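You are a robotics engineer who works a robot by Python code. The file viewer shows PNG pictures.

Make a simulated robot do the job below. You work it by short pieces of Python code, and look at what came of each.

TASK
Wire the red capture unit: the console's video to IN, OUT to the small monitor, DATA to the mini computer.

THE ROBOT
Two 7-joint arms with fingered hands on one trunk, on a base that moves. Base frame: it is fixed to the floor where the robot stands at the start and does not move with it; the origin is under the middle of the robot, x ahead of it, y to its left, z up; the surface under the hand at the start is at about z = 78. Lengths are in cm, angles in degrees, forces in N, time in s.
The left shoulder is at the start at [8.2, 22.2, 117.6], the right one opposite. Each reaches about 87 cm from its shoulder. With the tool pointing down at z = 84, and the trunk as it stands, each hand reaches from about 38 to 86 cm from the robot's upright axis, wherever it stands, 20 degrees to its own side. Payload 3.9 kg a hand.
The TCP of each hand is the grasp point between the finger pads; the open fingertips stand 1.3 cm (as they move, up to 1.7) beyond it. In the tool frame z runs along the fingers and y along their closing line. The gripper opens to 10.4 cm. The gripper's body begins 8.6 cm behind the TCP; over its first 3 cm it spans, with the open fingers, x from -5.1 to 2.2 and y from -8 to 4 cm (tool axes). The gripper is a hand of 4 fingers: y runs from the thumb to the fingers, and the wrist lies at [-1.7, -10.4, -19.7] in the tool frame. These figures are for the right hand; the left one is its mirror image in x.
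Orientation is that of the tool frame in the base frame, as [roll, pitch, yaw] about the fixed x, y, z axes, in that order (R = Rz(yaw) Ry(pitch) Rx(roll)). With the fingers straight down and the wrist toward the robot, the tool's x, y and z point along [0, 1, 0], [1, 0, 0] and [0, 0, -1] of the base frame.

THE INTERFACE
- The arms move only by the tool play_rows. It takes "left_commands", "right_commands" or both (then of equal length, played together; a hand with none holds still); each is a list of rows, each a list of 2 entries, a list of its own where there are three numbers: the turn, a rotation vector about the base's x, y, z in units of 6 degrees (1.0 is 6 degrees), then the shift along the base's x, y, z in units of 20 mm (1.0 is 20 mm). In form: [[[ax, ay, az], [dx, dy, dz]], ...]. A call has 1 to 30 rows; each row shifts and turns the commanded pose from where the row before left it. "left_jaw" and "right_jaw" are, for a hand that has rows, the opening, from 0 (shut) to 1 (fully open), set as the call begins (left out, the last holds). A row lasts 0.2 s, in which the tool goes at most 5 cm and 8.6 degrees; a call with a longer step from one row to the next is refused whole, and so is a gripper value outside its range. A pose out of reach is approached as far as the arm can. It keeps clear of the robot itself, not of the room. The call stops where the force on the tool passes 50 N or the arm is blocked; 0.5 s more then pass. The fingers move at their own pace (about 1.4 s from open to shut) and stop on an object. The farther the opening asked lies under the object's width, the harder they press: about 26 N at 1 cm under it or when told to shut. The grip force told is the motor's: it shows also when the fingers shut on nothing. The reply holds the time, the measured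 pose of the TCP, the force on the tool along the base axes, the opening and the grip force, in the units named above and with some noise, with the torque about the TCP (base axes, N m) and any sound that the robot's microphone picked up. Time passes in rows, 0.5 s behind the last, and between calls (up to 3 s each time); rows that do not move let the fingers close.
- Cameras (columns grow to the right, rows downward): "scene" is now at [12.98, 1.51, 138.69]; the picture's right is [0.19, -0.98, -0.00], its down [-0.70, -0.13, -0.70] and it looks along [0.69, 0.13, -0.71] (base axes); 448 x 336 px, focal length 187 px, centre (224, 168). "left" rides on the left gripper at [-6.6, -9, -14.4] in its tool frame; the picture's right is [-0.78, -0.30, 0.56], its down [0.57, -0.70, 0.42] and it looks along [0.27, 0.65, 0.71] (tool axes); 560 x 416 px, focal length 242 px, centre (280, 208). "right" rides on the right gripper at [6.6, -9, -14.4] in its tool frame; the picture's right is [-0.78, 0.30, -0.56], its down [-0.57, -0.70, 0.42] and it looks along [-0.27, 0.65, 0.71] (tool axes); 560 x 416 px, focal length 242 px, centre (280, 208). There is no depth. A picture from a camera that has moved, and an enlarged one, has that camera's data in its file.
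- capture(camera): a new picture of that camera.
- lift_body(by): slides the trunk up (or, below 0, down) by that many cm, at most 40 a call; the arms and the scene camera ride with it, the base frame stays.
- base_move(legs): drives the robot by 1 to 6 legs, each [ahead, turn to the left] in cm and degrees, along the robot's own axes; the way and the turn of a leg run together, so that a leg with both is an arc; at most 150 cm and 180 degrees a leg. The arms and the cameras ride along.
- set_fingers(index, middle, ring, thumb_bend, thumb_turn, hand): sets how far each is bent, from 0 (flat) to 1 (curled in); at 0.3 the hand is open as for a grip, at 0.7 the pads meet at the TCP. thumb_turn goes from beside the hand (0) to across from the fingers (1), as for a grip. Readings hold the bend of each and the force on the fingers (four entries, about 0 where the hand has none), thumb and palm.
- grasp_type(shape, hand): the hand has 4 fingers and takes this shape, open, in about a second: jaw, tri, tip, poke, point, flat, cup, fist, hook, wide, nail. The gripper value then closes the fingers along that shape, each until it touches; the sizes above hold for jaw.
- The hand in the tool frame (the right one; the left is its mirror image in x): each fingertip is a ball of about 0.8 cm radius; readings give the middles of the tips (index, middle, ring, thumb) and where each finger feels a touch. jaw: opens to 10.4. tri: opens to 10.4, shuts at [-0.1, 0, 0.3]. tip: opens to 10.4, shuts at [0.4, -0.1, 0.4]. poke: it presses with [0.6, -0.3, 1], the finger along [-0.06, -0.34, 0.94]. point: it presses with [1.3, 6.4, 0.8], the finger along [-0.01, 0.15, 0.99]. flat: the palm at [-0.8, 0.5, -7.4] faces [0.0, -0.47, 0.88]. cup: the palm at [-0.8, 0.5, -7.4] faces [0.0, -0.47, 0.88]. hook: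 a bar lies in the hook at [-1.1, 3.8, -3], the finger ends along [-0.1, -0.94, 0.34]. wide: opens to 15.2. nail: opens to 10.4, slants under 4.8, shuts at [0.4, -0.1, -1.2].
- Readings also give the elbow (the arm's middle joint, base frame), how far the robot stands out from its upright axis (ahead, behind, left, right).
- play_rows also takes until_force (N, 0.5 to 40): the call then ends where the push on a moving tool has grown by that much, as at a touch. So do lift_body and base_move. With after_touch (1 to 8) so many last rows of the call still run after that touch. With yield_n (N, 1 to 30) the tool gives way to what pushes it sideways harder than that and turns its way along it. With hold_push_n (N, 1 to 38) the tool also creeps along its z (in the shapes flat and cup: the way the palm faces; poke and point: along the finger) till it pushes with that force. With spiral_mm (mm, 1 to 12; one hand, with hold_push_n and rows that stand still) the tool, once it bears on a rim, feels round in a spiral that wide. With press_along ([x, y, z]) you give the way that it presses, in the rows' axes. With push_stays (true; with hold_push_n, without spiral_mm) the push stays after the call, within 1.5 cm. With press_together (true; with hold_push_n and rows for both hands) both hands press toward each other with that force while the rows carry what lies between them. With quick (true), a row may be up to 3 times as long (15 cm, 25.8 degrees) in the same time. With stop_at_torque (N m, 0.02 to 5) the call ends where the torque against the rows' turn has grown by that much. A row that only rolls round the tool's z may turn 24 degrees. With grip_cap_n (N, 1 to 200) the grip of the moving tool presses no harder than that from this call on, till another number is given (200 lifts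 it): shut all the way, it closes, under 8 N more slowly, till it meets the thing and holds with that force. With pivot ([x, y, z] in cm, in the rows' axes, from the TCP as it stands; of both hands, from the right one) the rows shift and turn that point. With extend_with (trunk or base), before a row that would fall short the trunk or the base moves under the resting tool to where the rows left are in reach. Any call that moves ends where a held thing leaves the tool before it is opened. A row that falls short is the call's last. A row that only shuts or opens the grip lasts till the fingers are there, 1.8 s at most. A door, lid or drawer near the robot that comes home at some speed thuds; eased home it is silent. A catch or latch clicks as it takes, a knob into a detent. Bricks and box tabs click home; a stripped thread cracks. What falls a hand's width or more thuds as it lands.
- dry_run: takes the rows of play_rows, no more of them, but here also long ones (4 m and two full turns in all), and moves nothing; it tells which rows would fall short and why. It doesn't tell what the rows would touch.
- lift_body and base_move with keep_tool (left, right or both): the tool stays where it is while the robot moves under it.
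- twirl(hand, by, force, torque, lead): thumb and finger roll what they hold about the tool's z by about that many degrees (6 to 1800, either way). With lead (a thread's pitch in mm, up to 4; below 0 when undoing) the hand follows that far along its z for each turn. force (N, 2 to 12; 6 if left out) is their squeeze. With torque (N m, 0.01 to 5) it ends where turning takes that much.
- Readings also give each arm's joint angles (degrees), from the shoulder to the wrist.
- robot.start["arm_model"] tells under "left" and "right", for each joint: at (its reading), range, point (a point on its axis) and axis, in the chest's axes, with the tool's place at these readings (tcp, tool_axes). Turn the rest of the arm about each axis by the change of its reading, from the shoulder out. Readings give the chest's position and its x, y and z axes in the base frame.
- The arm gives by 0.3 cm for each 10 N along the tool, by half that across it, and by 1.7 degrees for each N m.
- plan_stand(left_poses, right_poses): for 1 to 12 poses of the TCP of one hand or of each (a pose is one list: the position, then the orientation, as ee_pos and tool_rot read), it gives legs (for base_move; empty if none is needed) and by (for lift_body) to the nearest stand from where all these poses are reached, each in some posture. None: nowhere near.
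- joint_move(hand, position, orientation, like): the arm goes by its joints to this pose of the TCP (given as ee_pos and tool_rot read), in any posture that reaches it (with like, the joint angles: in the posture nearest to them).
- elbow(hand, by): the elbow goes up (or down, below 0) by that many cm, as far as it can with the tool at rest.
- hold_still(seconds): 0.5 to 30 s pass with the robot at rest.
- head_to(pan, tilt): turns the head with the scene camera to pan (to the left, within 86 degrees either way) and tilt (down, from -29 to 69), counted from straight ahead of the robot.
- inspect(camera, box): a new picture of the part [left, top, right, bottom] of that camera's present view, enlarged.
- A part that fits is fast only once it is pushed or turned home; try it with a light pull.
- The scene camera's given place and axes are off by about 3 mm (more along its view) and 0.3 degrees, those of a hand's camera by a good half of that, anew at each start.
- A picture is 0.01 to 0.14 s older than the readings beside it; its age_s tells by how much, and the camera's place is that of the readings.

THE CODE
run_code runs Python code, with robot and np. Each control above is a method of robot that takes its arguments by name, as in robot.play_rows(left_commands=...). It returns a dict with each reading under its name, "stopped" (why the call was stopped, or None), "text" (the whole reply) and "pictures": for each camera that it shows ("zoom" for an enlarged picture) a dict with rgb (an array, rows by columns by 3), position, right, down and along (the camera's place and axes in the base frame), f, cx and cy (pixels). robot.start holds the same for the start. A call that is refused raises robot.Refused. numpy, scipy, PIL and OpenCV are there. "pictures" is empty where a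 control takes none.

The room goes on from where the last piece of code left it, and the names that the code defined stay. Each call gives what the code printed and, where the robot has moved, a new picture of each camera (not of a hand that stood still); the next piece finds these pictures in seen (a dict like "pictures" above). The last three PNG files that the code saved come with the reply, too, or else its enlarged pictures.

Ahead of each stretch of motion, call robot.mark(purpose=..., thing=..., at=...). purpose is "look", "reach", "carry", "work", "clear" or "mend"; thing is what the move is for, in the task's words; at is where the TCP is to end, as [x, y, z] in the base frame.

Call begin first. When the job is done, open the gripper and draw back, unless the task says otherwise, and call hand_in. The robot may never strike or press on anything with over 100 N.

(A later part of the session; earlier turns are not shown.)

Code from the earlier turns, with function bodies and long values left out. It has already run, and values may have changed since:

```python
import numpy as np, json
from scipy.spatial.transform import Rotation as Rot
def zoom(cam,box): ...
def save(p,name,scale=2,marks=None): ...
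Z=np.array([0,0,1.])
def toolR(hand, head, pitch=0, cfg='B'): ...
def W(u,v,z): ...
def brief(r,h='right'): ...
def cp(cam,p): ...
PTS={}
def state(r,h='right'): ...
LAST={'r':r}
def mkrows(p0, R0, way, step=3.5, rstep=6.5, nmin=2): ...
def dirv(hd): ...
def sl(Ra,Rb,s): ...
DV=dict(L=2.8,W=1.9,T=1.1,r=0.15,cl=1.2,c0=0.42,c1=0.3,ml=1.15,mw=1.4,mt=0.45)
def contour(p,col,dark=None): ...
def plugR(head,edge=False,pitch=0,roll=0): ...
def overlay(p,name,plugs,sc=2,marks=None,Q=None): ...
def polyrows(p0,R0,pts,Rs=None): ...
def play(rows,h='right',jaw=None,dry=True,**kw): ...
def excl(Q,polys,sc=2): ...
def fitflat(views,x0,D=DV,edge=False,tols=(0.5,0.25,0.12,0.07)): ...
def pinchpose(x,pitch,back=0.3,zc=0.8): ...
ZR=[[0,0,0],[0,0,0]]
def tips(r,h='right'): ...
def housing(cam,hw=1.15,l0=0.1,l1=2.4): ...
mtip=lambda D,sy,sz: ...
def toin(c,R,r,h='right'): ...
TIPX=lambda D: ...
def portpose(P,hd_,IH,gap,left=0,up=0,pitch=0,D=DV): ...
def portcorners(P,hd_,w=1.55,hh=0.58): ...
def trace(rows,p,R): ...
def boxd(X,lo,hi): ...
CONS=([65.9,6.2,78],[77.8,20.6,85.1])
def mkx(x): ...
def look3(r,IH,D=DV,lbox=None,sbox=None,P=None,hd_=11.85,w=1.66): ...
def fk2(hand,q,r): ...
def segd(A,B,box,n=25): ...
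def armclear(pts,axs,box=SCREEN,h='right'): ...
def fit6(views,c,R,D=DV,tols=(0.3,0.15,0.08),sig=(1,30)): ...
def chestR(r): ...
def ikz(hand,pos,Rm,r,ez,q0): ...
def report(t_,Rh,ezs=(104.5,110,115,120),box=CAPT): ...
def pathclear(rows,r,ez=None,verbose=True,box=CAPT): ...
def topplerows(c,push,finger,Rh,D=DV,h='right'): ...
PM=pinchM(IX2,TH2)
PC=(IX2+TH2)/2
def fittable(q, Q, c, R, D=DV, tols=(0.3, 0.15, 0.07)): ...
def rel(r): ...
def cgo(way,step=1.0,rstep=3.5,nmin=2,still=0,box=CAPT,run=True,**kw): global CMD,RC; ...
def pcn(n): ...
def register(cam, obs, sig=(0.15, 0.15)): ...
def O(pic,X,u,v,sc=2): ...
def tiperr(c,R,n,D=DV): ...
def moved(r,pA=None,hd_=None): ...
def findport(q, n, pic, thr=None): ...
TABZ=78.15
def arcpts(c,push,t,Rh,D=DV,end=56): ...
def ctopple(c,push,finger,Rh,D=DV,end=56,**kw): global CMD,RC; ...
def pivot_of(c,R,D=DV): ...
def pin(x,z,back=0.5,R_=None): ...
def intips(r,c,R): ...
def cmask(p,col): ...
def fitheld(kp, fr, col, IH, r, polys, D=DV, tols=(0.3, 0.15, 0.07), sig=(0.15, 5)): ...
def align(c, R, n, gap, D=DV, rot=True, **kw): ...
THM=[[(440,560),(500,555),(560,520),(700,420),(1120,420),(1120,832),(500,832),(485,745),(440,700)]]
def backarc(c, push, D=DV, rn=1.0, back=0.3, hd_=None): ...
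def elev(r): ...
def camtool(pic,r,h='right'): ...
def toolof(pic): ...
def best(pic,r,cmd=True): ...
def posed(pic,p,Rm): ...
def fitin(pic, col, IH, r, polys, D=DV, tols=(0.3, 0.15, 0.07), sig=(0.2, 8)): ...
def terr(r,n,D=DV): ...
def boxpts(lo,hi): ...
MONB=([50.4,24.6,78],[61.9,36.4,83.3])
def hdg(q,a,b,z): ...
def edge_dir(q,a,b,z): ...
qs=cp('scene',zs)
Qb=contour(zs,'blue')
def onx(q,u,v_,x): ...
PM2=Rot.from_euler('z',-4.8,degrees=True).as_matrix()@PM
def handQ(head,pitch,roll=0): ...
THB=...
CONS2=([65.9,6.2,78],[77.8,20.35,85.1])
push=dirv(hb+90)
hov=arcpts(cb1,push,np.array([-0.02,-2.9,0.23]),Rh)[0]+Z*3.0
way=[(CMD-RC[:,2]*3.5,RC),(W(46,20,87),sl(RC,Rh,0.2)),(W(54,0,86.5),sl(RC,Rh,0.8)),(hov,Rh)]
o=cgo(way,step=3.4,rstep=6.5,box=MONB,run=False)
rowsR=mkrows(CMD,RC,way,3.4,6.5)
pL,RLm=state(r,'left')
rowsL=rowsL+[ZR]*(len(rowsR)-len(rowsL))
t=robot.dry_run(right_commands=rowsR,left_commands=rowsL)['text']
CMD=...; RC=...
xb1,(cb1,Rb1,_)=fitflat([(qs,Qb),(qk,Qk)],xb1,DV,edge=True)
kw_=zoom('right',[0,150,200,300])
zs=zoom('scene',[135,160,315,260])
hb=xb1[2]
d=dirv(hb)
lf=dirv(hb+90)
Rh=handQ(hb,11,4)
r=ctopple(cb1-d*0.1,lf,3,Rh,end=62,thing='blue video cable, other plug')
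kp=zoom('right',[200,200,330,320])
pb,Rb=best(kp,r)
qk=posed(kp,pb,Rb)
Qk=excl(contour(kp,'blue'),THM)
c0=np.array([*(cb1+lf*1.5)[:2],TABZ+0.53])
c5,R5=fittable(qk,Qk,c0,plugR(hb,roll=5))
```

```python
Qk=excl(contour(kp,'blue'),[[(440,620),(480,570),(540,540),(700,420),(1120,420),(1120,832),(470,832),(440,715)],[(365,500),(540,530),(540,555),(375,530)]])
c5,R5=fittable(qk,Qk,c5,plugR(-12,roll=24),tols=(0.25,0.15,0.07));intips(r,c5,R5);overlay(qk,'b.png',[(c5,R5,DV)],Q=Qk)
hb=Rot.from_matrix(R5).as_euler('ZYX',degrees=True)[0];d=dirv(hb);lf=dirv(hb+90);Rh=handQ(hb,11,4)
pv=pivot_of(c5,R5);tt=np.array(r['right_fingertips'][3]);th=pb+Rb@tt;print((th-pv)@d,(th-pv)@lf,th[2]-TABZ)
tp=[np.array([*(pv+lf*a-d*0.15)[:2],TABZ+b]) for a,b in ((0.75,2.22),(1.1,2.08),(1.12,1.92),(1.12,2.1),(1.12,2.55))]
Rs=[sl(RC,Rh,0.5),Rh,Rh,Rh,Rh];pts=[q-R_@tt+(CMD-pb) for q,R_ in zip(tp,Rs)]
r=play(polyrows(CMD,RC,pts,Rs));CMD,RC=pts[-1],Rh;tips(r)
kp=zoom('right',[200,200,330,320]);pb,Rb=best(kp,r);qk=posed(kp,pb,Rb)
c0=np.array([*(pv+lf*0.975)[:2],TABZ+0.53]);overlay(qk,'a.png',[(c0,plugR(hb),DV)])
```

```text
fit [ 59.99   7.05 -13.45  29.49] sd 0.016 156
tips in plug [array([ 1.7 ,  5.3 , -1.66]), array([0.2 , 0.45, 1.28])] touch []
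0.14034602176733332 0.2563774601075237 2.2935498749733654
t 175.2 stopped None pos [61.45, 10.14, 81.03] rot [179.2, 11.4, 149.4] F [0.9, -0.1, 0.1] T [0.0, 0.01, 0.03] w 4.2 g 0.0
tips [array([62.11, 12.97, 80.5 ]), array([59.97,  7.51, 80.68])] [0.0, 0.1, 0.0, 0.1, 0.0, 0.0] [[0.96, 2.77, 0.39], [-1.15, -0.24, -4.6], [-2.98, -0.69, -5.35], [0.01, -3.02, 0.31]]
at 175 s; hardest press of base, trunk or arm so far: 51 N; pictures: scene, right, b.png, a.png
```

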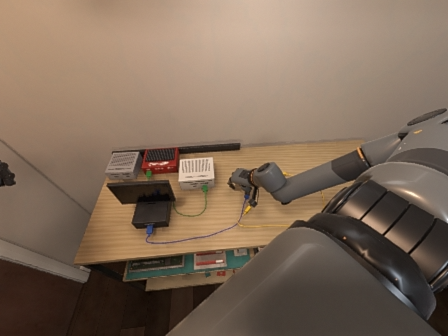

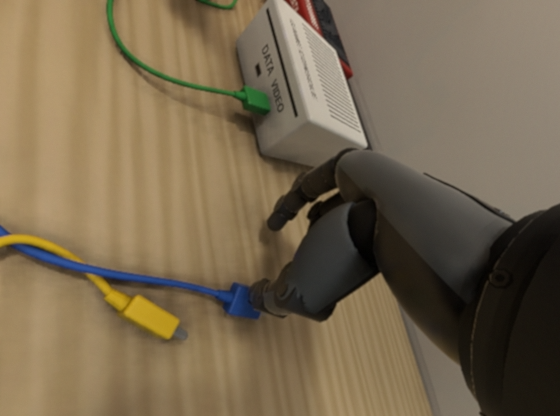

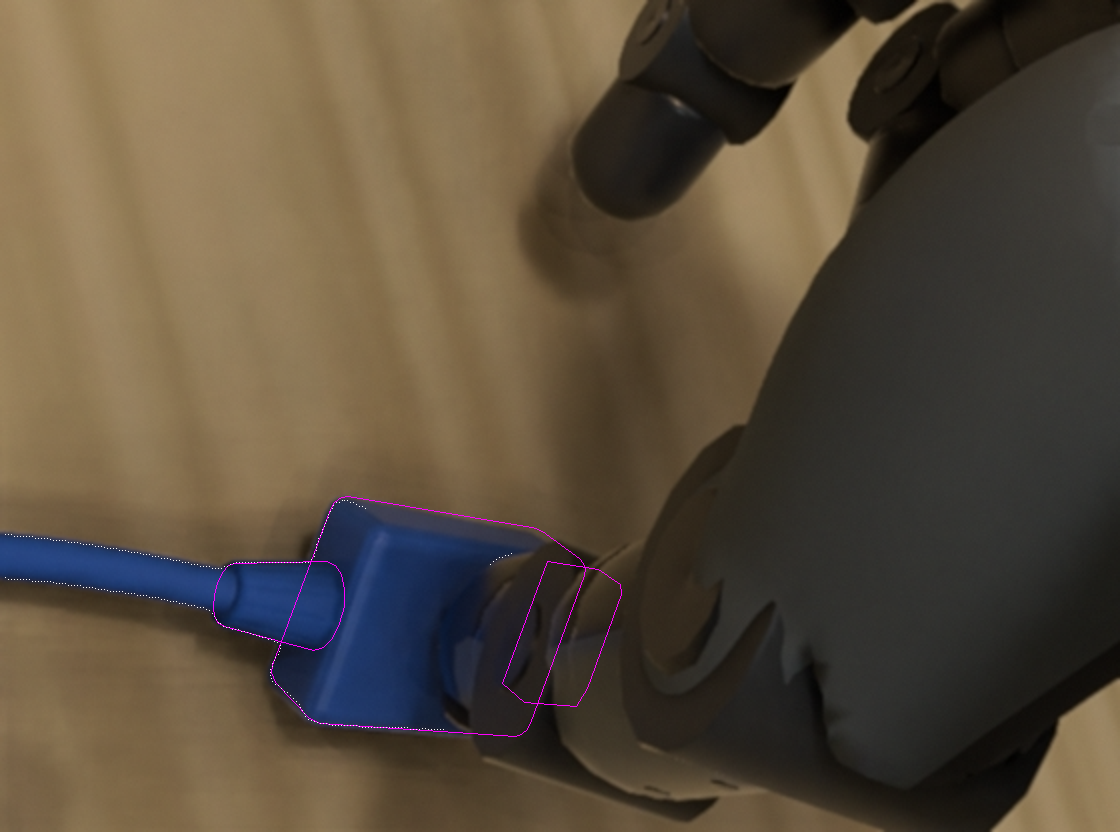

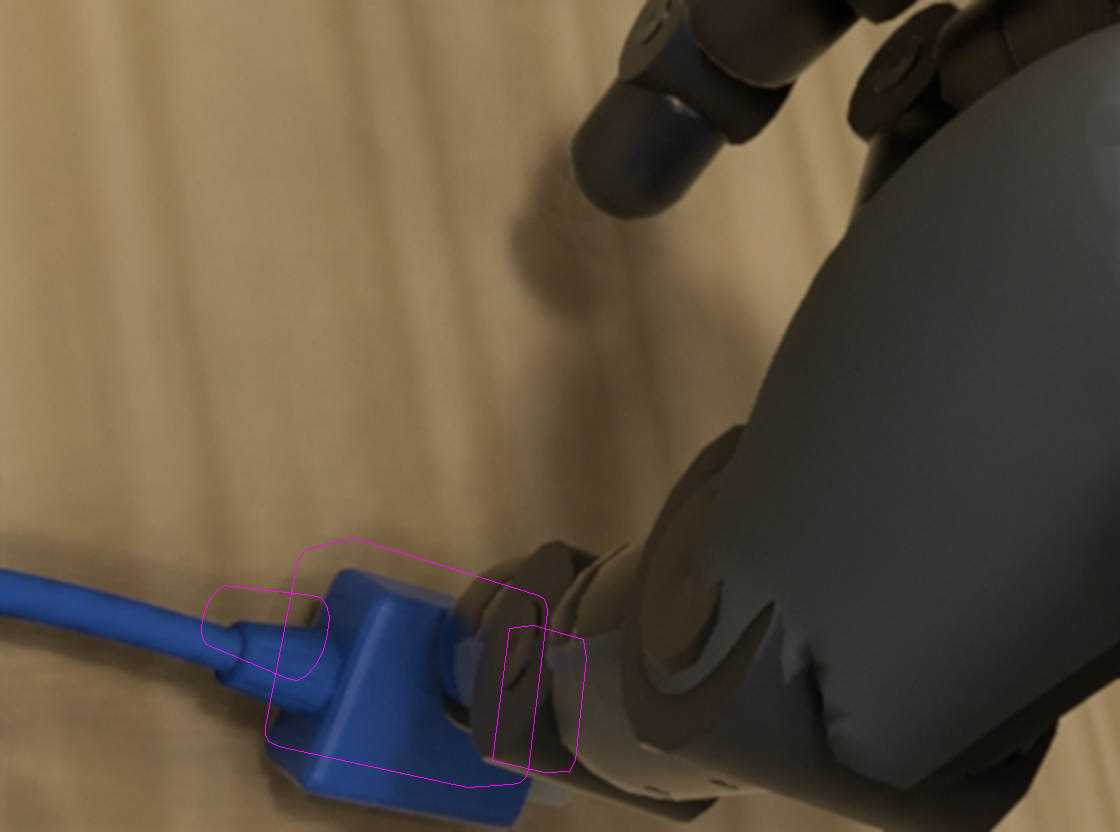

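```python
robot.mark(purpose='reach',thing='blue video cable, other plug',at=list(CMD))
r=robot.set_fingers(hand='right',index=0.49,middle=0.73);LAST['r']=r;brief(r);print(r['right_bend'],r['right_fingertips'],r['right_finger forces'])
kp=zoom('right',[200,200,330,335]);pb,Rb=best(kp,r);qk=posed(kp,pb,Rb);T=[pb+Rb@np.array(t) for t in r['right_fingertips']]
print([np.round([(t-pv)@d,(t-pv)@lf,t[2]-TABZ],2) for t in T])
overlay(qk,'a.png',[],marks=T)
zs=zoom('scene',[222,165,282,210]);save(cp('scene',zs),'s.png',2,marks=T)
```

```text
t 176.4 stopped None pos [61.48, 10.14, 81.03] rot [179.2, 11.4, 149.4] F [-0.3, -0.2, -0.5] T [-0.02, -0.01, -0.03] w 5.07 g 0.0
[0.49, 0.85, 0.95, 0.54, 1.0] [[0.98, 3.46, 0.35], [-1.14, -0.45, -3.07], [-2.98, -0.69, -5.35], [0.01, -3.02, 0.31]] [0.0, 0.0, 0.0, 0.0, 0.0, 0.0]
[array([0.86, 7.49, 2.4 ]), array([1.06, 3.3 , 6.11]), array([2.27, 2.64, 8.71]), array([-0.11,  1.02,  2.54])]
at 176 s; hardest press of base, trunk or arm so far: 51 N; pictures: scene, right, a.png, s.png
```

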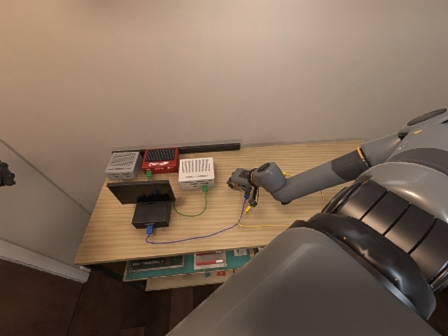

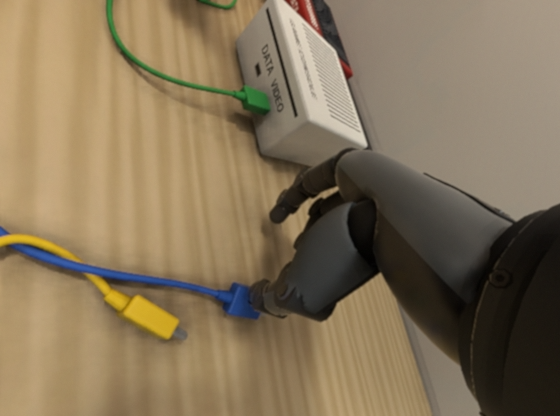

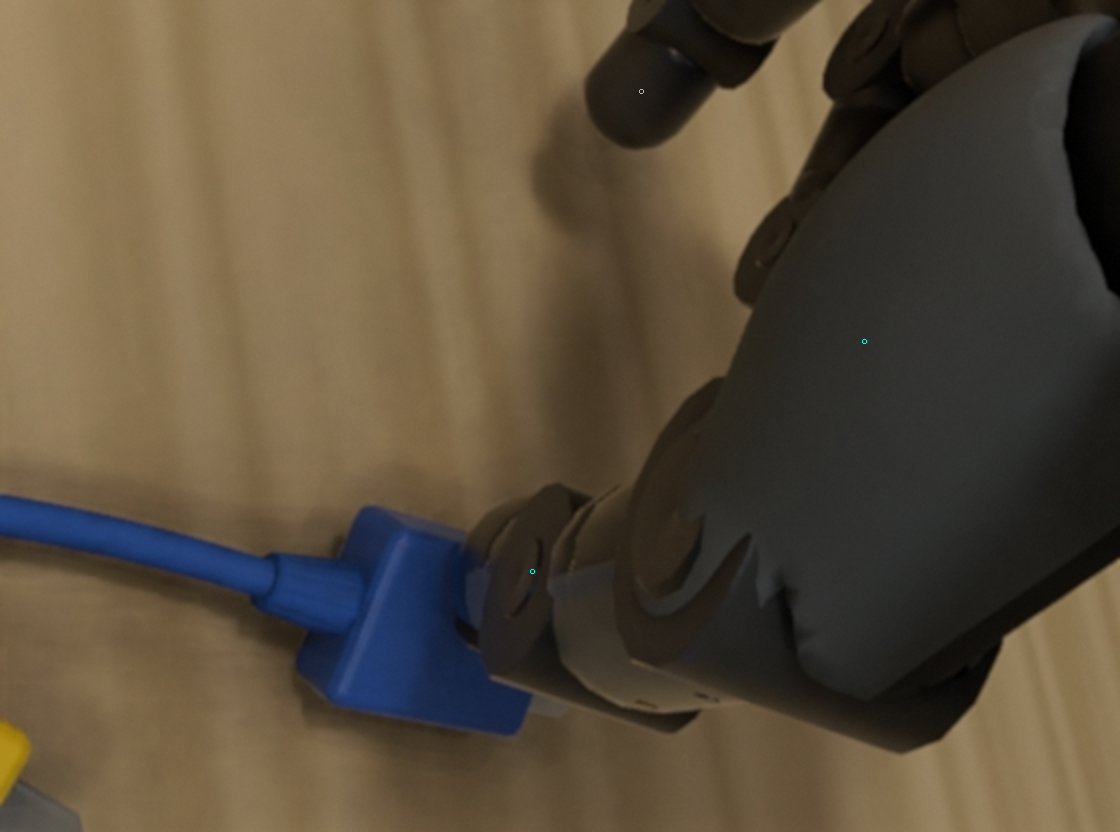

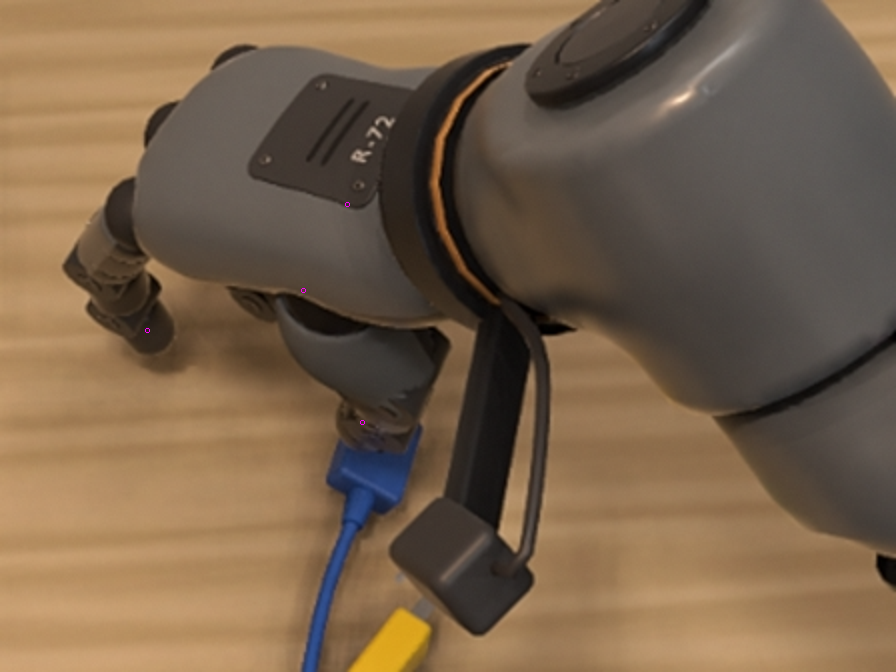

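```python
r=robot.set_fingers(hand='right',middle=0.73,ring=0.74);LAST['r']=r;brief(r);print(r['right_bend'],r['right_fingertips'],r['right_finger forces'])
kp=zoom('right',[200,200,330,335]);pb,Rb=best(kp,r);qk=posed(kp,pb,Rb);T=[pb+Rb@np.array(t) for t in r['right_fingertips']]
print([np.round([(t-pv)@d,(t-pv)@lf,t[2]-TABZ],2) for t in T])
overlay(qk,'a.png',[],marks=T)
```

```text
t 177.7 stopped None pos [61.48, 10.14, 81.03] rot [179.2, 11.4, 149.4] F [-0.3, 0.5, 0.4] T [-0.02, -0.02, -0.01] w 5.07 g 0.1
[0.49, 0.79, 0.86, 0.54, 1.0] [[0.98, 3.46, 0.35], [-1.06, -0.45, -1.41], [-2.98, -0.82, -3.82], [0.01, -3.02, 0.31]] [0.1, 0.1, 0.0, 0.0, 0.1, 0.0]
[array([0.86, 7.49, 2.4 ]), array([1.3 , 3.25, 4.47]), array([2.53, 2.45, 7.2 ]), array([-0.11,  1.02,  2.53])]
at 178 s; hardest press of base, trunk or arm so far: 51 N; pictures: scene, a.png
```

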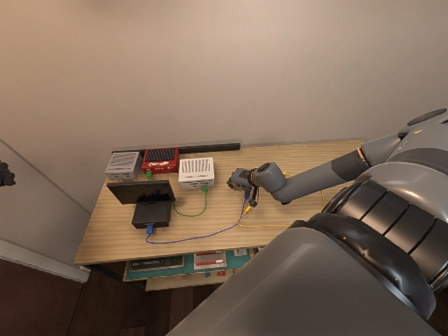

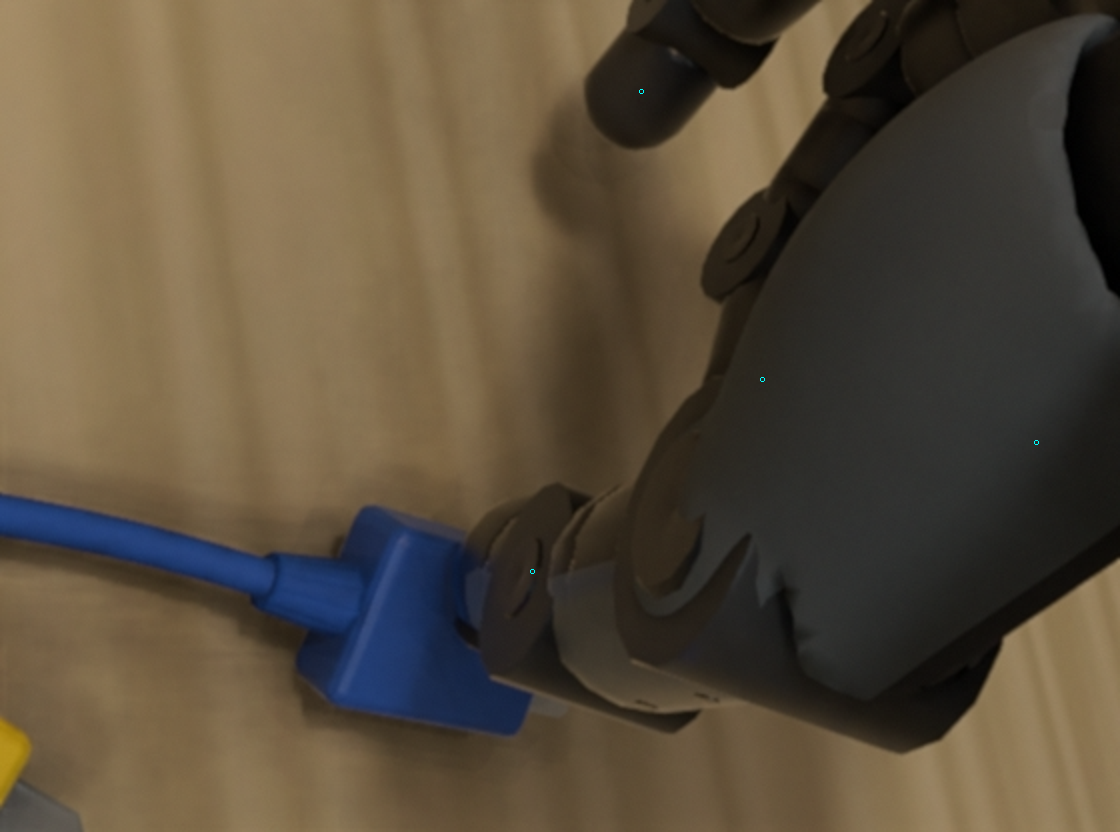

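```python
pc=pb+Rb@PC;print((pc-pv)@d,(pc-pv)@lf)
goal=CMD+d*(-0.55-(pc-pv)@d)+lf*(-2.4-(pc-pv)@lf)
r=cgo([(goal+Z*0.15,RC)],step=1.8,box=CONS);print(r['right_bend'],r['right_fingertips'])
if r['right_fingertips'][1][2]<-0.8:
    r=robot.set_fingers(hand='right',middle=0.74);LAST['r']=r;print(r['time'],r['right_bend'],r['right_fingertips'])
kp=zoom('right',[200,180,330,310]);pb,Rb=best(kp,r);qk=posed(kp,pb,Rb);T=[pb+Rb@np.array(t) for t in r['right_fingertips']]
print([np.round([(t-pv)@d,(t-pv)@lf,t[2]-TABZ],2) for t in T])
Qk=contour(kp,'blue');x,(c4,R4,_)=fitflat([(qk,Qk)],[*(pv-lf*0.53)[:2],hb-3],DV,edge=True)
overlay(qk,'a.png',[(c4,R4,DV)],marks=T)
```

```text
0.3786650091489242 3.9200927433353305
min cam,knuckle,forearm,disc,wrist [25.61  8.09 31.76 35.13 25.52] 6
t 179.4 stopped None pos [59.01, 4.34, 81.09] rot [179.2, 11.5, 149.4] F [0.3, 0.2, 0.1] T [0.01, 0.0, 0.02] w 5.08 g 0.1
[0.49, 0.73, 0.78, 0.56, 1.0] [[0.98, 3.46, 0.35], [-1.05, 0.17, -0.11], [-2.96, -0.62, -1.53], [0.01, -3.02, 0.31]]
[array([-0.14,  1.24,  2.52]), array([ 0.72, -2.47,  3.33]), array([ 2.01, -3.71,  5.09]), array([-1.12, -5.24,  2.66])]
fit [ 59.49   5.93 -17.01] sd 0.024 155
at 179 s; hardest press of base, trunk or arm so far: 51 N; pictures: scene, right, a.png
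```

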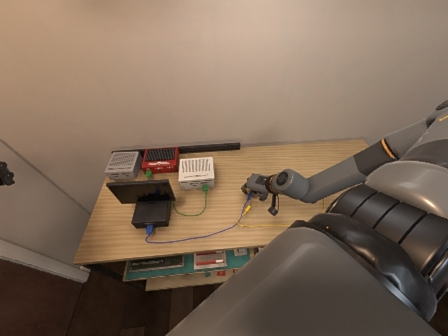

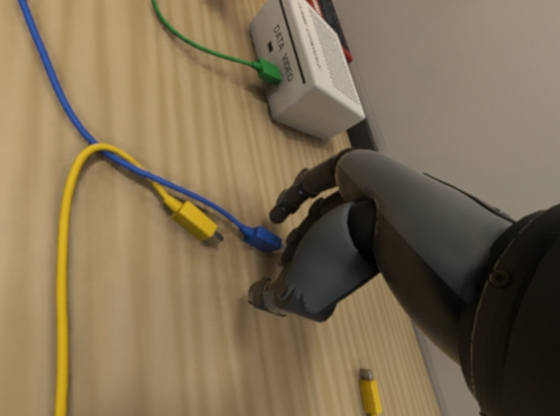

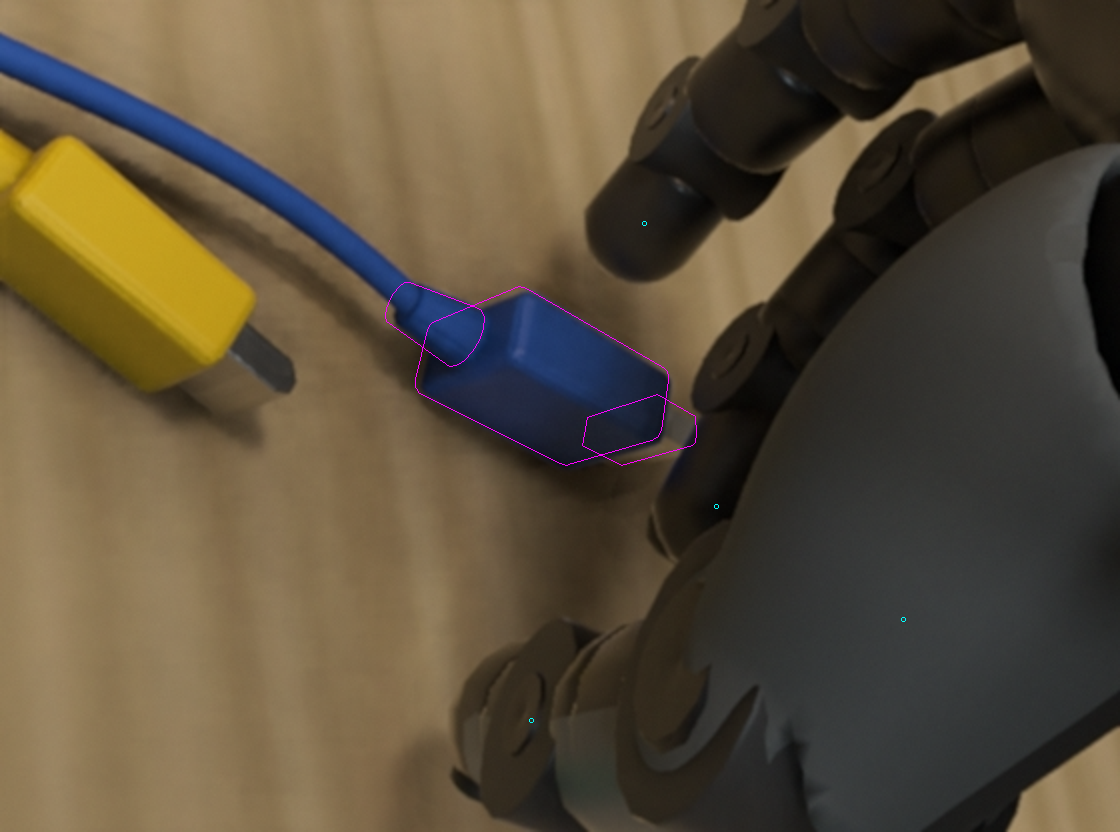

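```python
hb=x[2];d=dirv(hb);lf=dirv(hb+90);Rh=handQ(hb+4,11,3)
tm=np.array(r['right_fingertips'][1]);base=np.array([*(c4+lf*0.53+d*0.55)[:2],TABZ]);m0=pb+Rb@tm;print((m0-base)@d,(m0-base)@lf,m0[2]-TABZ)
wp=[(-2.45,2.55),(-2.0,2.3),(-1.3,2.42),(-0.4,2.42),(0.45,2.33),(1.0,2.1),(1.05,1.9),(1.05,1.7)]
pts=[base+lf*a+Z*b-Rh@tm+(CMD-pb) for a,b in wp]
robot.mark(purpose='work',thing='blue video cable, other plug',at=list(pts[-1]))
r=play(polyrows(CMD,RC,pts,[Rh]*len(pts))+[ZR]);CMD,RC=pts[-1],Rh;tips(r)
kp=zoom('right',[225,200,325,300]);pb,Rb=best(kp,r,cmd=False);qk=posed(kp,pb,Rb);T=[pb+Rb@np.array(t) for t in r['right_fingertips']]
c0=np.array([*(c4+lf*1.5)[:2],TABZ+0.53]);overlay(qk,'a.png',[(c0,plugR(hb+4),DV)],marks=T)
```

```text
0.5093834171297696 -2.3161656292586326 3.329071168464864
t 181.7 stopped None pos [59.56, 7.64, 79.65] rot [178.4, 11.0, 149.8] F [0.9, -0.9, 1.6] T [-0.01, 0.01, -0.02] w 5.08 g 0.8
tips [array([60.52, 11.1 , 79.21]), array([58.1 ,  5.01, 79.26])] [0.0, 2.0, 0.0, 0.1, 0.0, 0.0] [[0.98, 3.46, 0.35], [-1.1, 0.22, -0.17], [-2.8, -0.06, -0.6], [0.01, -3.02, 0.31]]
at 182 s; hardest press of base, trunk or arm so far: 51 N; pictures: scene, right, a.png
```

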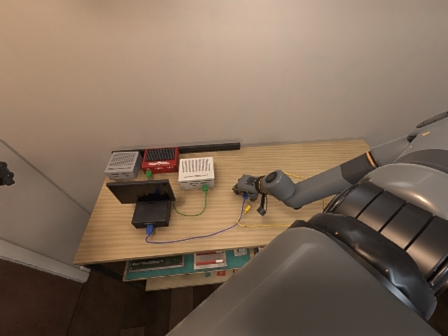

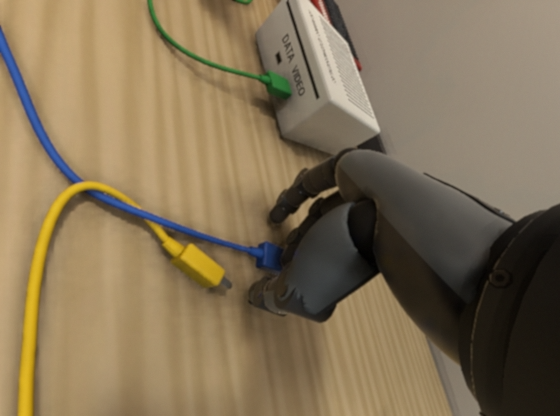

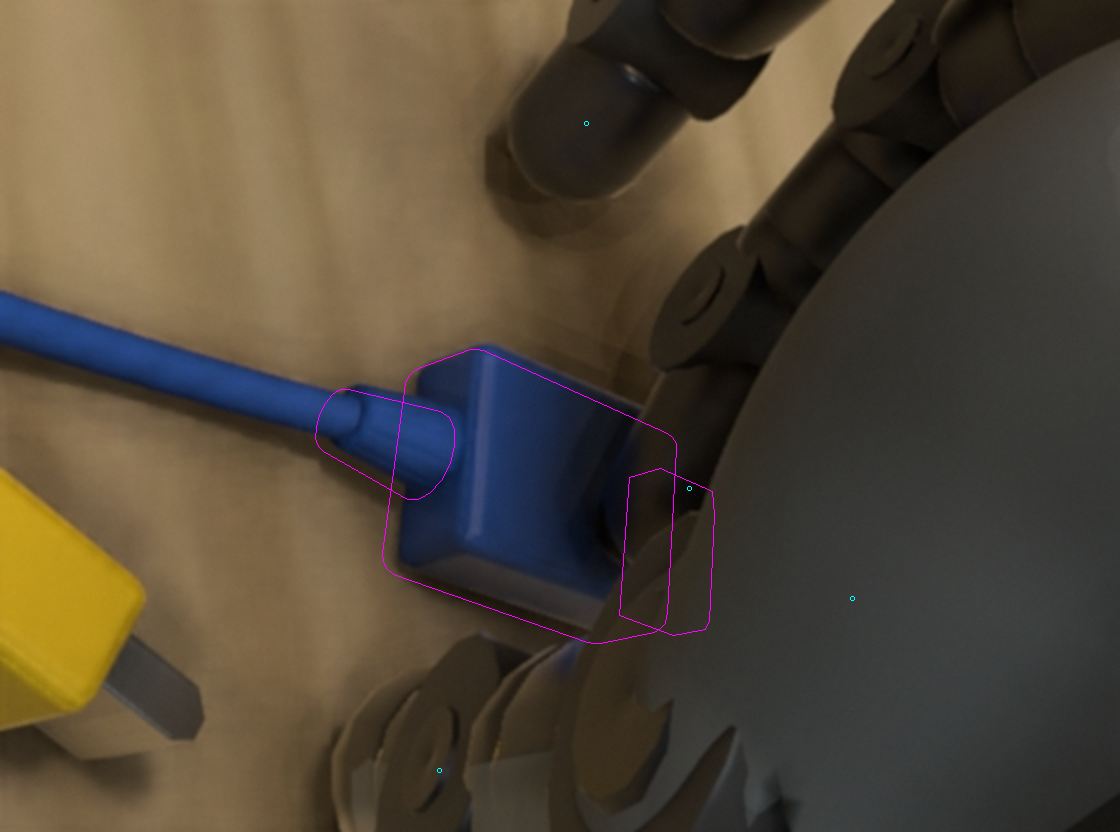

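```python
Qk=excl(contour(kp,'blue'),[[(590,520),(635,415),(700,350),(1120,350),(1120,832),(590,832)],[(400,565),(470,545),(620,590),(600,640)]])
x,(c5,R5,_)=fitflat([(qk,Qk)],[*(c0+d*0.2)[:2],hb+4]);intips(r,c5,R5);pcp=R5.T@(pb+Rb@PC-c5);print('PC in plug',pcp)
hb=x[2];d=dirv(hb);lf=dirv(hb+90)
pts=[CMD-Z*0.25,CMD-Z*0.5]
r=play(polyrows(CMD,RC,pts));CMD=pts[-1];tips(r)
robot.mark(purpose='reach',thing='blue video cable, other plug',at=list(CMD))
r=robot.set_fingers(hand='right',index=0.7,thumb_bend=0.7);LAST['r']=r;brief(r);tips(r);print(r['right_bend']);intips(r,c5,R5)
kp=zoom('right',[225,200,325,300]);pb,Rb=best(kp,r,cmd=False);qk=posed(kp,pb,Rb);overlay(qk,'a.png',[(c5,R5,DV)])
```

```text
fit [ 60.11   7.4  -13.08] sd 0.016 147
tips in plug [array([-0.44,  3.69,  0.53]), array([-1.42, -2.79,  0.58])] touch [array([ 0.18, -0.38,  0.52])]
PC in plug [-0.91  0.08  0.49]
t 182.6 stopped None pos [59.69, 7.82, 79.47] rot [178.1, 11.3, 149.9] F [2.5, 0.1, 11.2] T [-0.1, -0.03, -0.01] w 5.08 g 5.8
tips [array([60.64, 11.28, 79.05]), array([58.24,  5.18, 79.07])] [0.0, 11.1, 0.0, 0.0, 0.1, 0.1] [[0.98, 3.46, 0.35], [-0.98, -0.02, -0.22], [-2.8, -0.06, -0.6], [0.01, -3.02, 0.31]]
t 183.9 stopped None pos [59.48, 7.65, 79.6] rot [177.8, 11.2, 149.8] F [-1.9, -4.9, 14.6] T [0.07, -0.06, -0.01] w 1.67 g 15.5
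tips [array([59.84,  9.81, 78.88]), array([58.75,  6.79, 79.12])] [10.9, 9.9, 0.1, 0.0, 9.5, 0.0] [[0.9, 2.02, 0.63], [-1.14, 0.38, -0.07], [-2.8, -0.06, -0.6], [0.29, -1.13, 0.39]]
[0.58, 0.73, 0.74, 0.7, 1.0]
tips in plug [array([-0.81,  2.28,  0.2 ]), array([-1.19, -0.91,  0.44])] touch [array([-0.92,  2.2 , -0.28]), array([ 0.13, -0.22,  0.4 ]), array([-1.14, -0.29,  0.46])]
at 184 s; hardest press of base, trunk or arm so far: 51 N; pictures: scene, right, a.png
```

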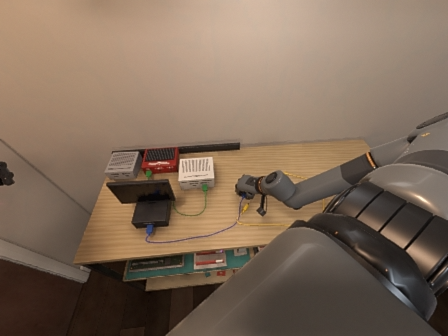

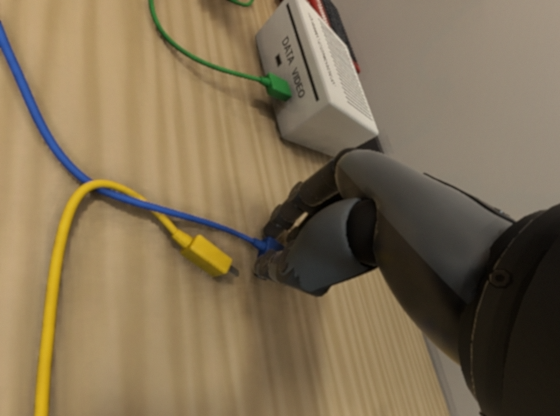

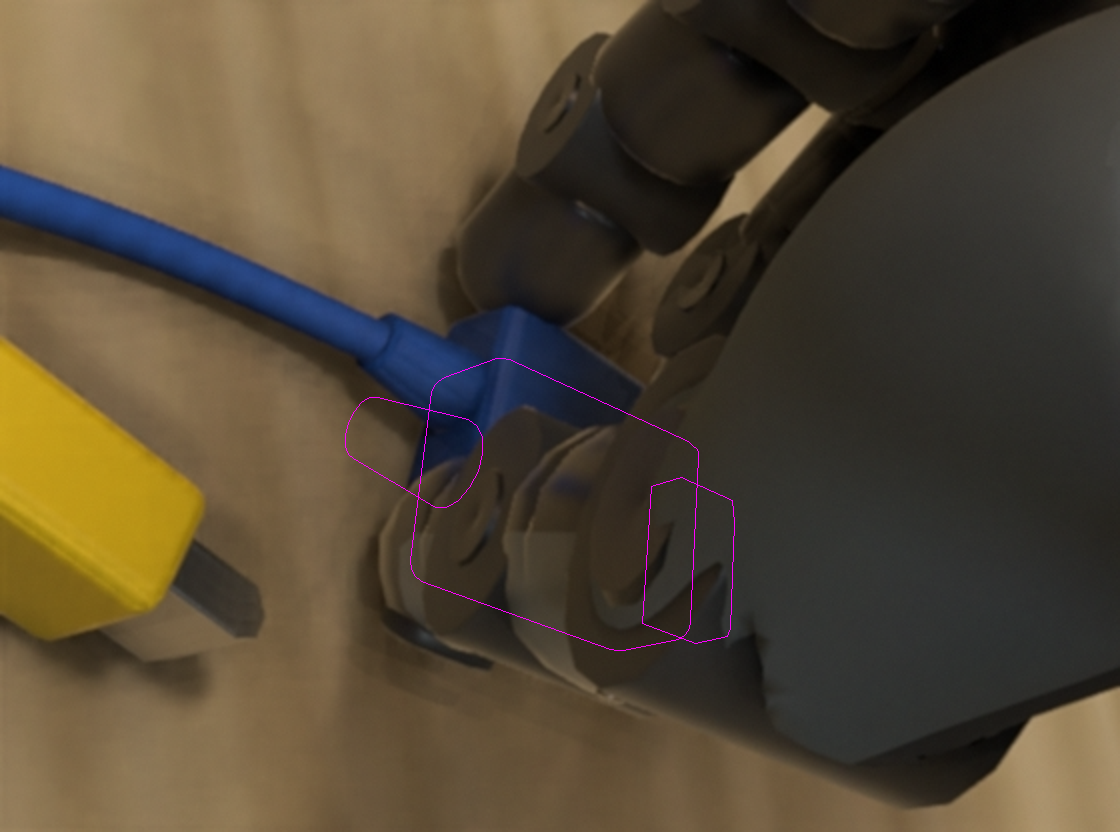

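```python
Qk=excl(contour(kp,'blue'),[[(400,490),(470,450),(520,400),(600,415),(640,395),(660,350),(1120,350),(1120,832),(380,832)],[(440,280),(470,150),(680,150),(680,260),(570,322),(515,303),(470,312)]])
x,(c5,R5,_)=fitflat([(qk,Qk)],[*(c5+lf*0.45+d*0.05)[:2],hb-9]);intips(r,c5,R5);c6,R6=fittable(qk,Qk,c5,plugR(x[2],roll=1),tols=(0.1,0.07))
overlay(qk,'a.png',[(c5,R5,DV)],Q=Qk)
print('PC in plug',R5.T@(pb+Rb@PC-c5),'middle',R5.T@(pb+Rb@np.array(r['right_fingertips'][1])-c5),CMD-pb)
```

```text
fit [ 60.2    7.81 -22.91] sd 0.021 115
tips in plug [array([-1.11,  1.69,  0.2 ]), array([-0.94, -1.51,  0.44])] touch [array([-1.2 ,  1.6 , -0.28]), array([ 0.24, -0.6 ,  0.4 ]), array([-1.  , -0.89,  0.46])]
fit [ 60.14   7.79 -23.32  -3.25] sd 0.021 118
PC in plug [-0.97 -0.44  0.46] middle [ 0.5  -0.16  1.21] [-0.09 -0.08 -0.52]
at 184 s; hardest press of base, trunk or arm so far: 51 N; pictures: a.png
```

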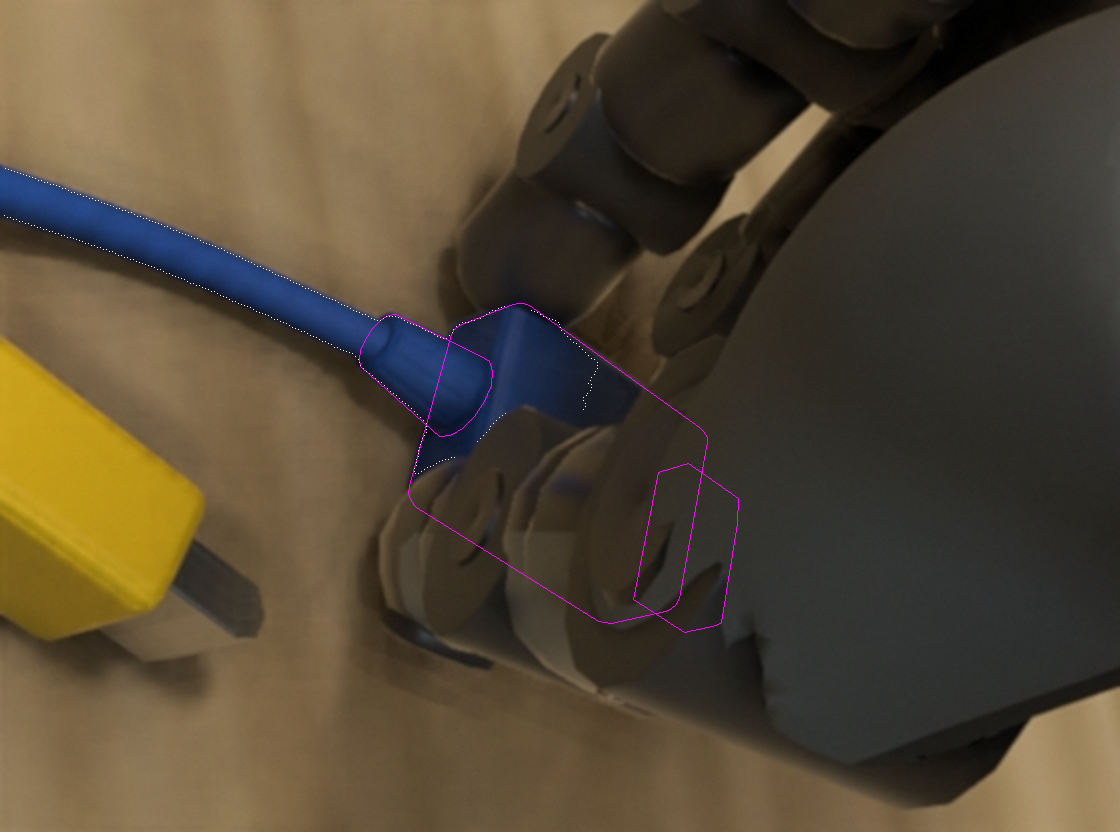

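```python
hb=x[2];d=dirv(hb);lf=dirv(hb+90);Rh=handQ(hb+1,11,2.5)
tg=np.array([*(c5-d*0.45+lf*0.12)[:2],TABZ+0.85])-Rh@PC
robot.mark(purpose='mend',thing='blue video cable, other plug',at=list(tg))
r=robot.set_fingers(hand='right',index=0.58,thumb_bend=0.58);LAST['r']=r;tips(r)
dl=tg-CMD;print(dl@d,dl@lf,dl[2])
S=((0,0.55),(0.1,0.85),(0.55,0.9),(1,0.85),(1,0.55),(1,dl[2]))
pts=[CMD+dl*[s,s,0]+Z*z for s,z in S]
r=play(polyrows(CMD,RC,pts,[sl(RC,Rh,s) for s,z in S]));CMD,RC=pts[-1],Rh;tips(r)
kp=zoom('right',[225,200,325,300]);pb,Rb=best(kp,r,cmd=False);qk=posed(kp,pb,Rb)
Qk=excl(contour(kp,'blue'),[[(570,520),(615,400),(700,350),(1120,350),(1120,832),(400,832),(420,590),(480,570),(560,590)],[(440,280),(470,150),(680,150),(680,260),(570,305),(470,300)]])
x,(c5,R5,_)=fitflat([(qk,Qk)],x);intips(r,c5,R5);print('PC in plug',R5.T@(pb+Rb@PC-c5));overlay(qk,'a.png',[(c5,R5,DV)],Q=Qk)
```

```text
tips [array([59.93, 10.16, 78.9 ]), array([58.45,  5.63, 79.02])] [3.4, 1.5, 0.1, 0.0, 6.5, 0.1] [[0.99, 2.32, 0.48], [-1.05, 0.28, -0.22], [-2.8, -0.06, -0.6], [0.0, -2.34, 0.42]]
0.5736011127509489 0.6182612742294707 0.38075277656528783
t 186.2 stopped stopped in row 3 (right hand): the held thing left the tool; the commanded pose is now the measured one pos [59.5, 7.38, 79.58] rot [178.2, 10.9, 149.7] F [0.6, 0.1, 1.3] T [0.0, 0.01, -0.01] w 3.79 g 0.0
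tips [array([60.04, 10.03, 79.09]), array([58.1 ,  5.03, 79.16])] [0.0, 0.0, 0.0, 0.1, 0.1, 0.0] [[0.95, 2.55, 0.4], [-1.11, 0.29, -0.24], [-2.8, -0.06, -0.6], [0.1, -2.74, 0.32]]
fit [ 60.28   7.63 -19.86] sd 0.018 127
tips in plug [array([-1.04,  2.17,  0.41]), array([-1.17, -3.18,  0.48])] touch []
PC in plug [-0.93 -0.47  0.48]
at 186 s; hardest press of base, trunk or arm so far: 51 N; pictures: scene, right, a.png
```

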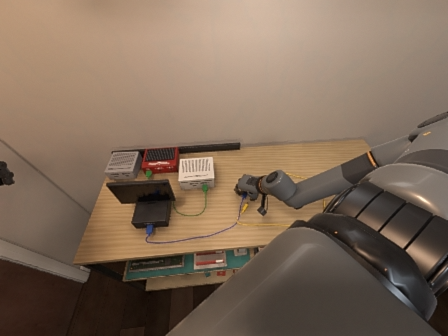

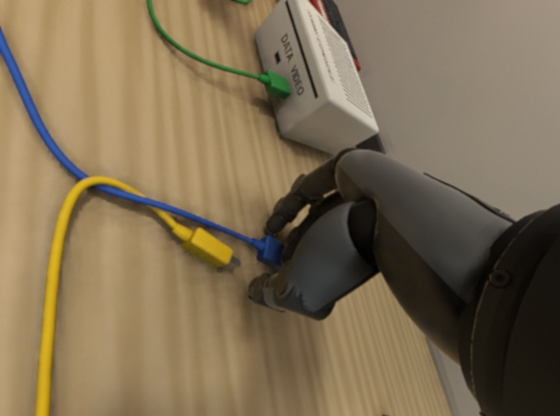

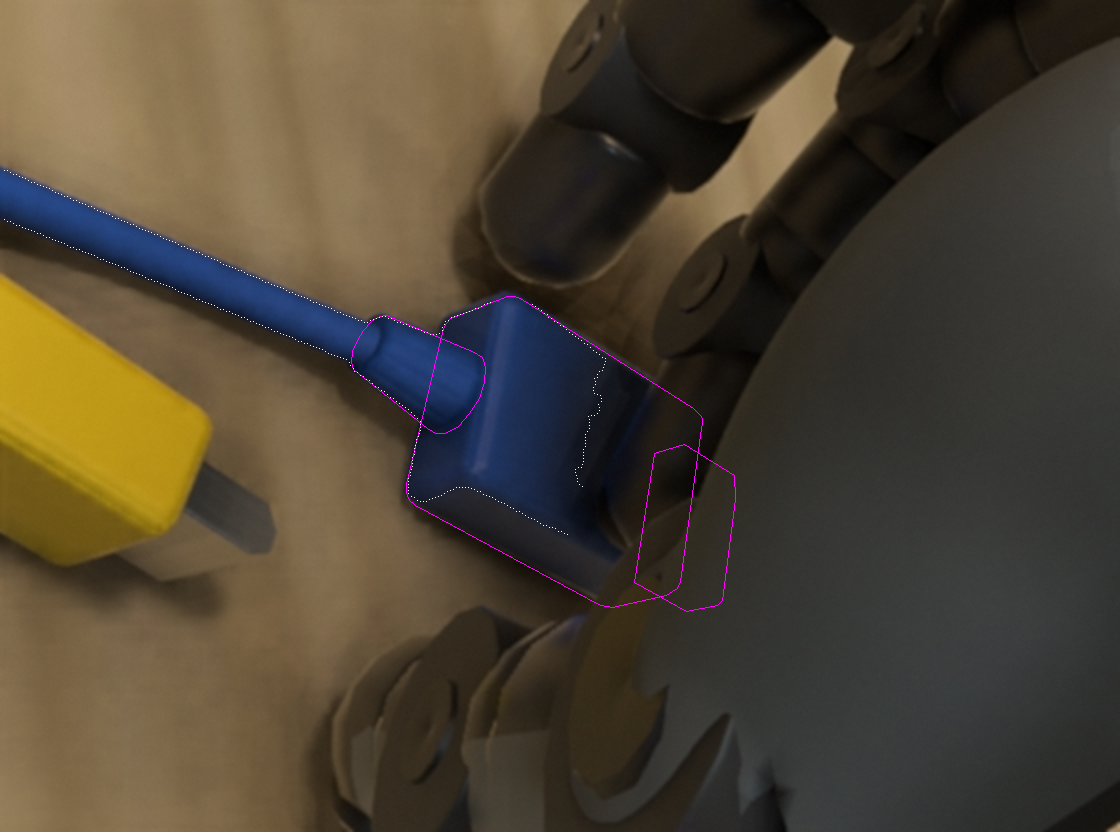

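```python
CMD,RC=state(r);hb=x[2];d=dirv(hb);lf=dirv(hb+90);Rh=handQ(hb-1,11,2.5)
tg=np.array([*(c5-d*0.42+lf*0.08)[:2],TABZ+0.86])-Rh@PC;dl=tg-pb;print(dl@d,dl@lf,dl[2])
S=((0.1,0.15),(0.55,0.2),(1,0.15),(1,-0.05),(1,dl[2]))
pts=[CMD+dl*[s,s,0]+Z*z for s,z in S]
r=play(polyrows(CMD,RC,pts,[sl(RC,Rh,s) for s,z in S]));CMD,RC=pts[-1],Rh;tips(r)
kp=zoom('right',[225,200,325,300]);pb,Rb=best(kp,r,cmd=False);qk=posed(kp,pb,Rb)
Qk=excl(contour(kp,'blue'),[[(540,520),(570,370),(700,350),(1120,350),(1120,832),(400,832),(380,560),(440,520),(540,560)],[(440,280),(470,150),(680,150),(680,260),(570,295),(470,290)]])
x,(c5,R5,_)=fitflat([(qk,Qk)],x);intips(r,c5,R5);print('PC in plug',R5.T@(pb+Rb@PC-c5));overlay(qk,'a.png',[(c5,R5,DV)],Q=Qk)
```

```text
0.5143161723919452 0.5032607061122732 -0.15005656610073004
t 187.4 stopped None pos [60.2, 7.89, 79.44] rot [178.0, 11.0, 142.4] F [0.0, 0.0, 2.2] T [-0.05, -0.01, 0.03] w 3.66 g 0.8
tips [array([61.07, 10.45, 78.95]), array([58.6 ,  5.84, 79.04])] [0.0, 1.9, 0.0, 0.0, 0.0, 0.0] [[0.95, 2.55, 0.4], [-1.11, 0.29, -0.24], [-2.8, -0.06, -0.6], [0.09, -2.61, 0.3]]
fit [ 60.26   7.77 -19.44] sd 0.015 153
tips in plug [array([-0.13,  2.8 ,  0.27]), array([-0.92, -2.37,  0.36])] touch [array([ 0.52, -0.34,  0.32])]
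PC in plug [-0.46  0.11  0.4 ]
at 187 s; hardest press of base, trunk or arm so far: 51 N; pictures: scene, right, a.png
```

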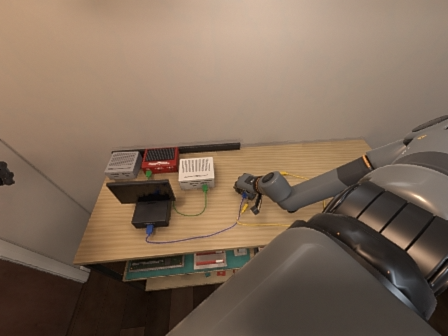

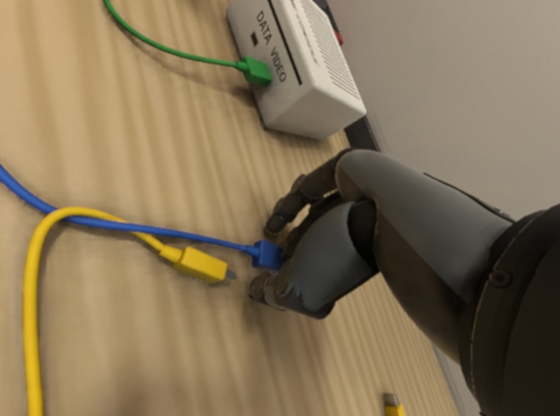

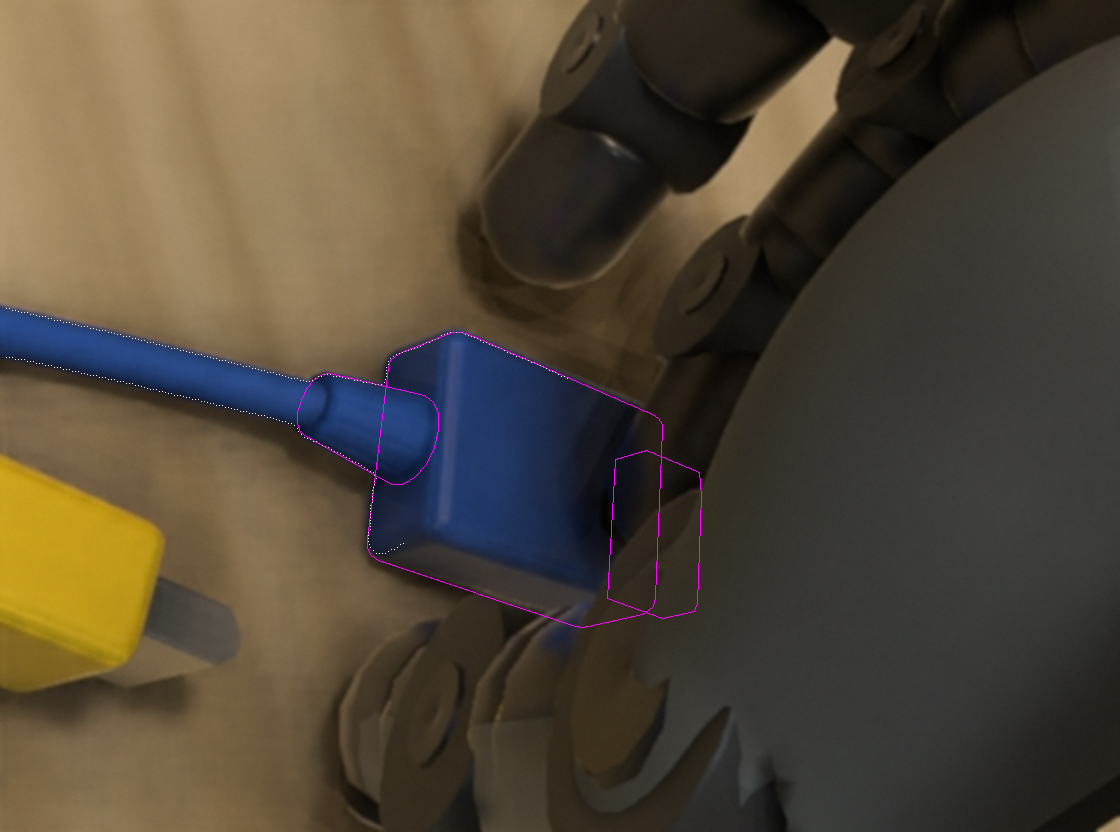

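```python
robot.mark(purpose='reach',thing='blue video cable, other plug',at=list(CMD))
r=robot.set_fingers(hand='right',index=0.7,thumb_bend=0.7);LAST['r']=r;brief(r);tips(r);print(r['right_bend']);intips(r,c5,R5)
kp=zoom('right',[225,200,325,300]);pb,Rb=best(kp,r,cmd=False);qk=posed(kp,pb,Rb);overlay(qk,'a.png',[(c5,R5,DV)])
```

```text
t 188.7 stopped None pos [60.14, 7.76, 79.7] rot [177.9, 11.0, 141.9] F [-0.5, -0.2, 4.9] T [0.1, -0.03, 0.06] w 1.66 g 9.8
tips [array([60.96, 10.2 , 78.87]), array([59.44,  7.42, 79.24])] [9.1, 3.1, 0.0, 0.1, 7.1, 0.1] [[1.0, 2.4, 0.74], [-1.14, 0.22, -0.28], [-2.8, -0.06, -0.6], [0.42, -0.71, 0.36]]
[0.54, 0.73, 0.74, 0.71, 1.0]
tips in plug [array([-0.15,  2.52,  0.19]), array([-0.66, -0.6 ,  0.56])] touch [array([-0.14,  2.2 ,  0.12]), array([ 0.67, -0.14,  0.69]), array([-0.54, -0.  ,  0.58])]
at 189 s; hardest press of base, trunk or arm so far: 51 N; pictures: scene, right, a.png
```

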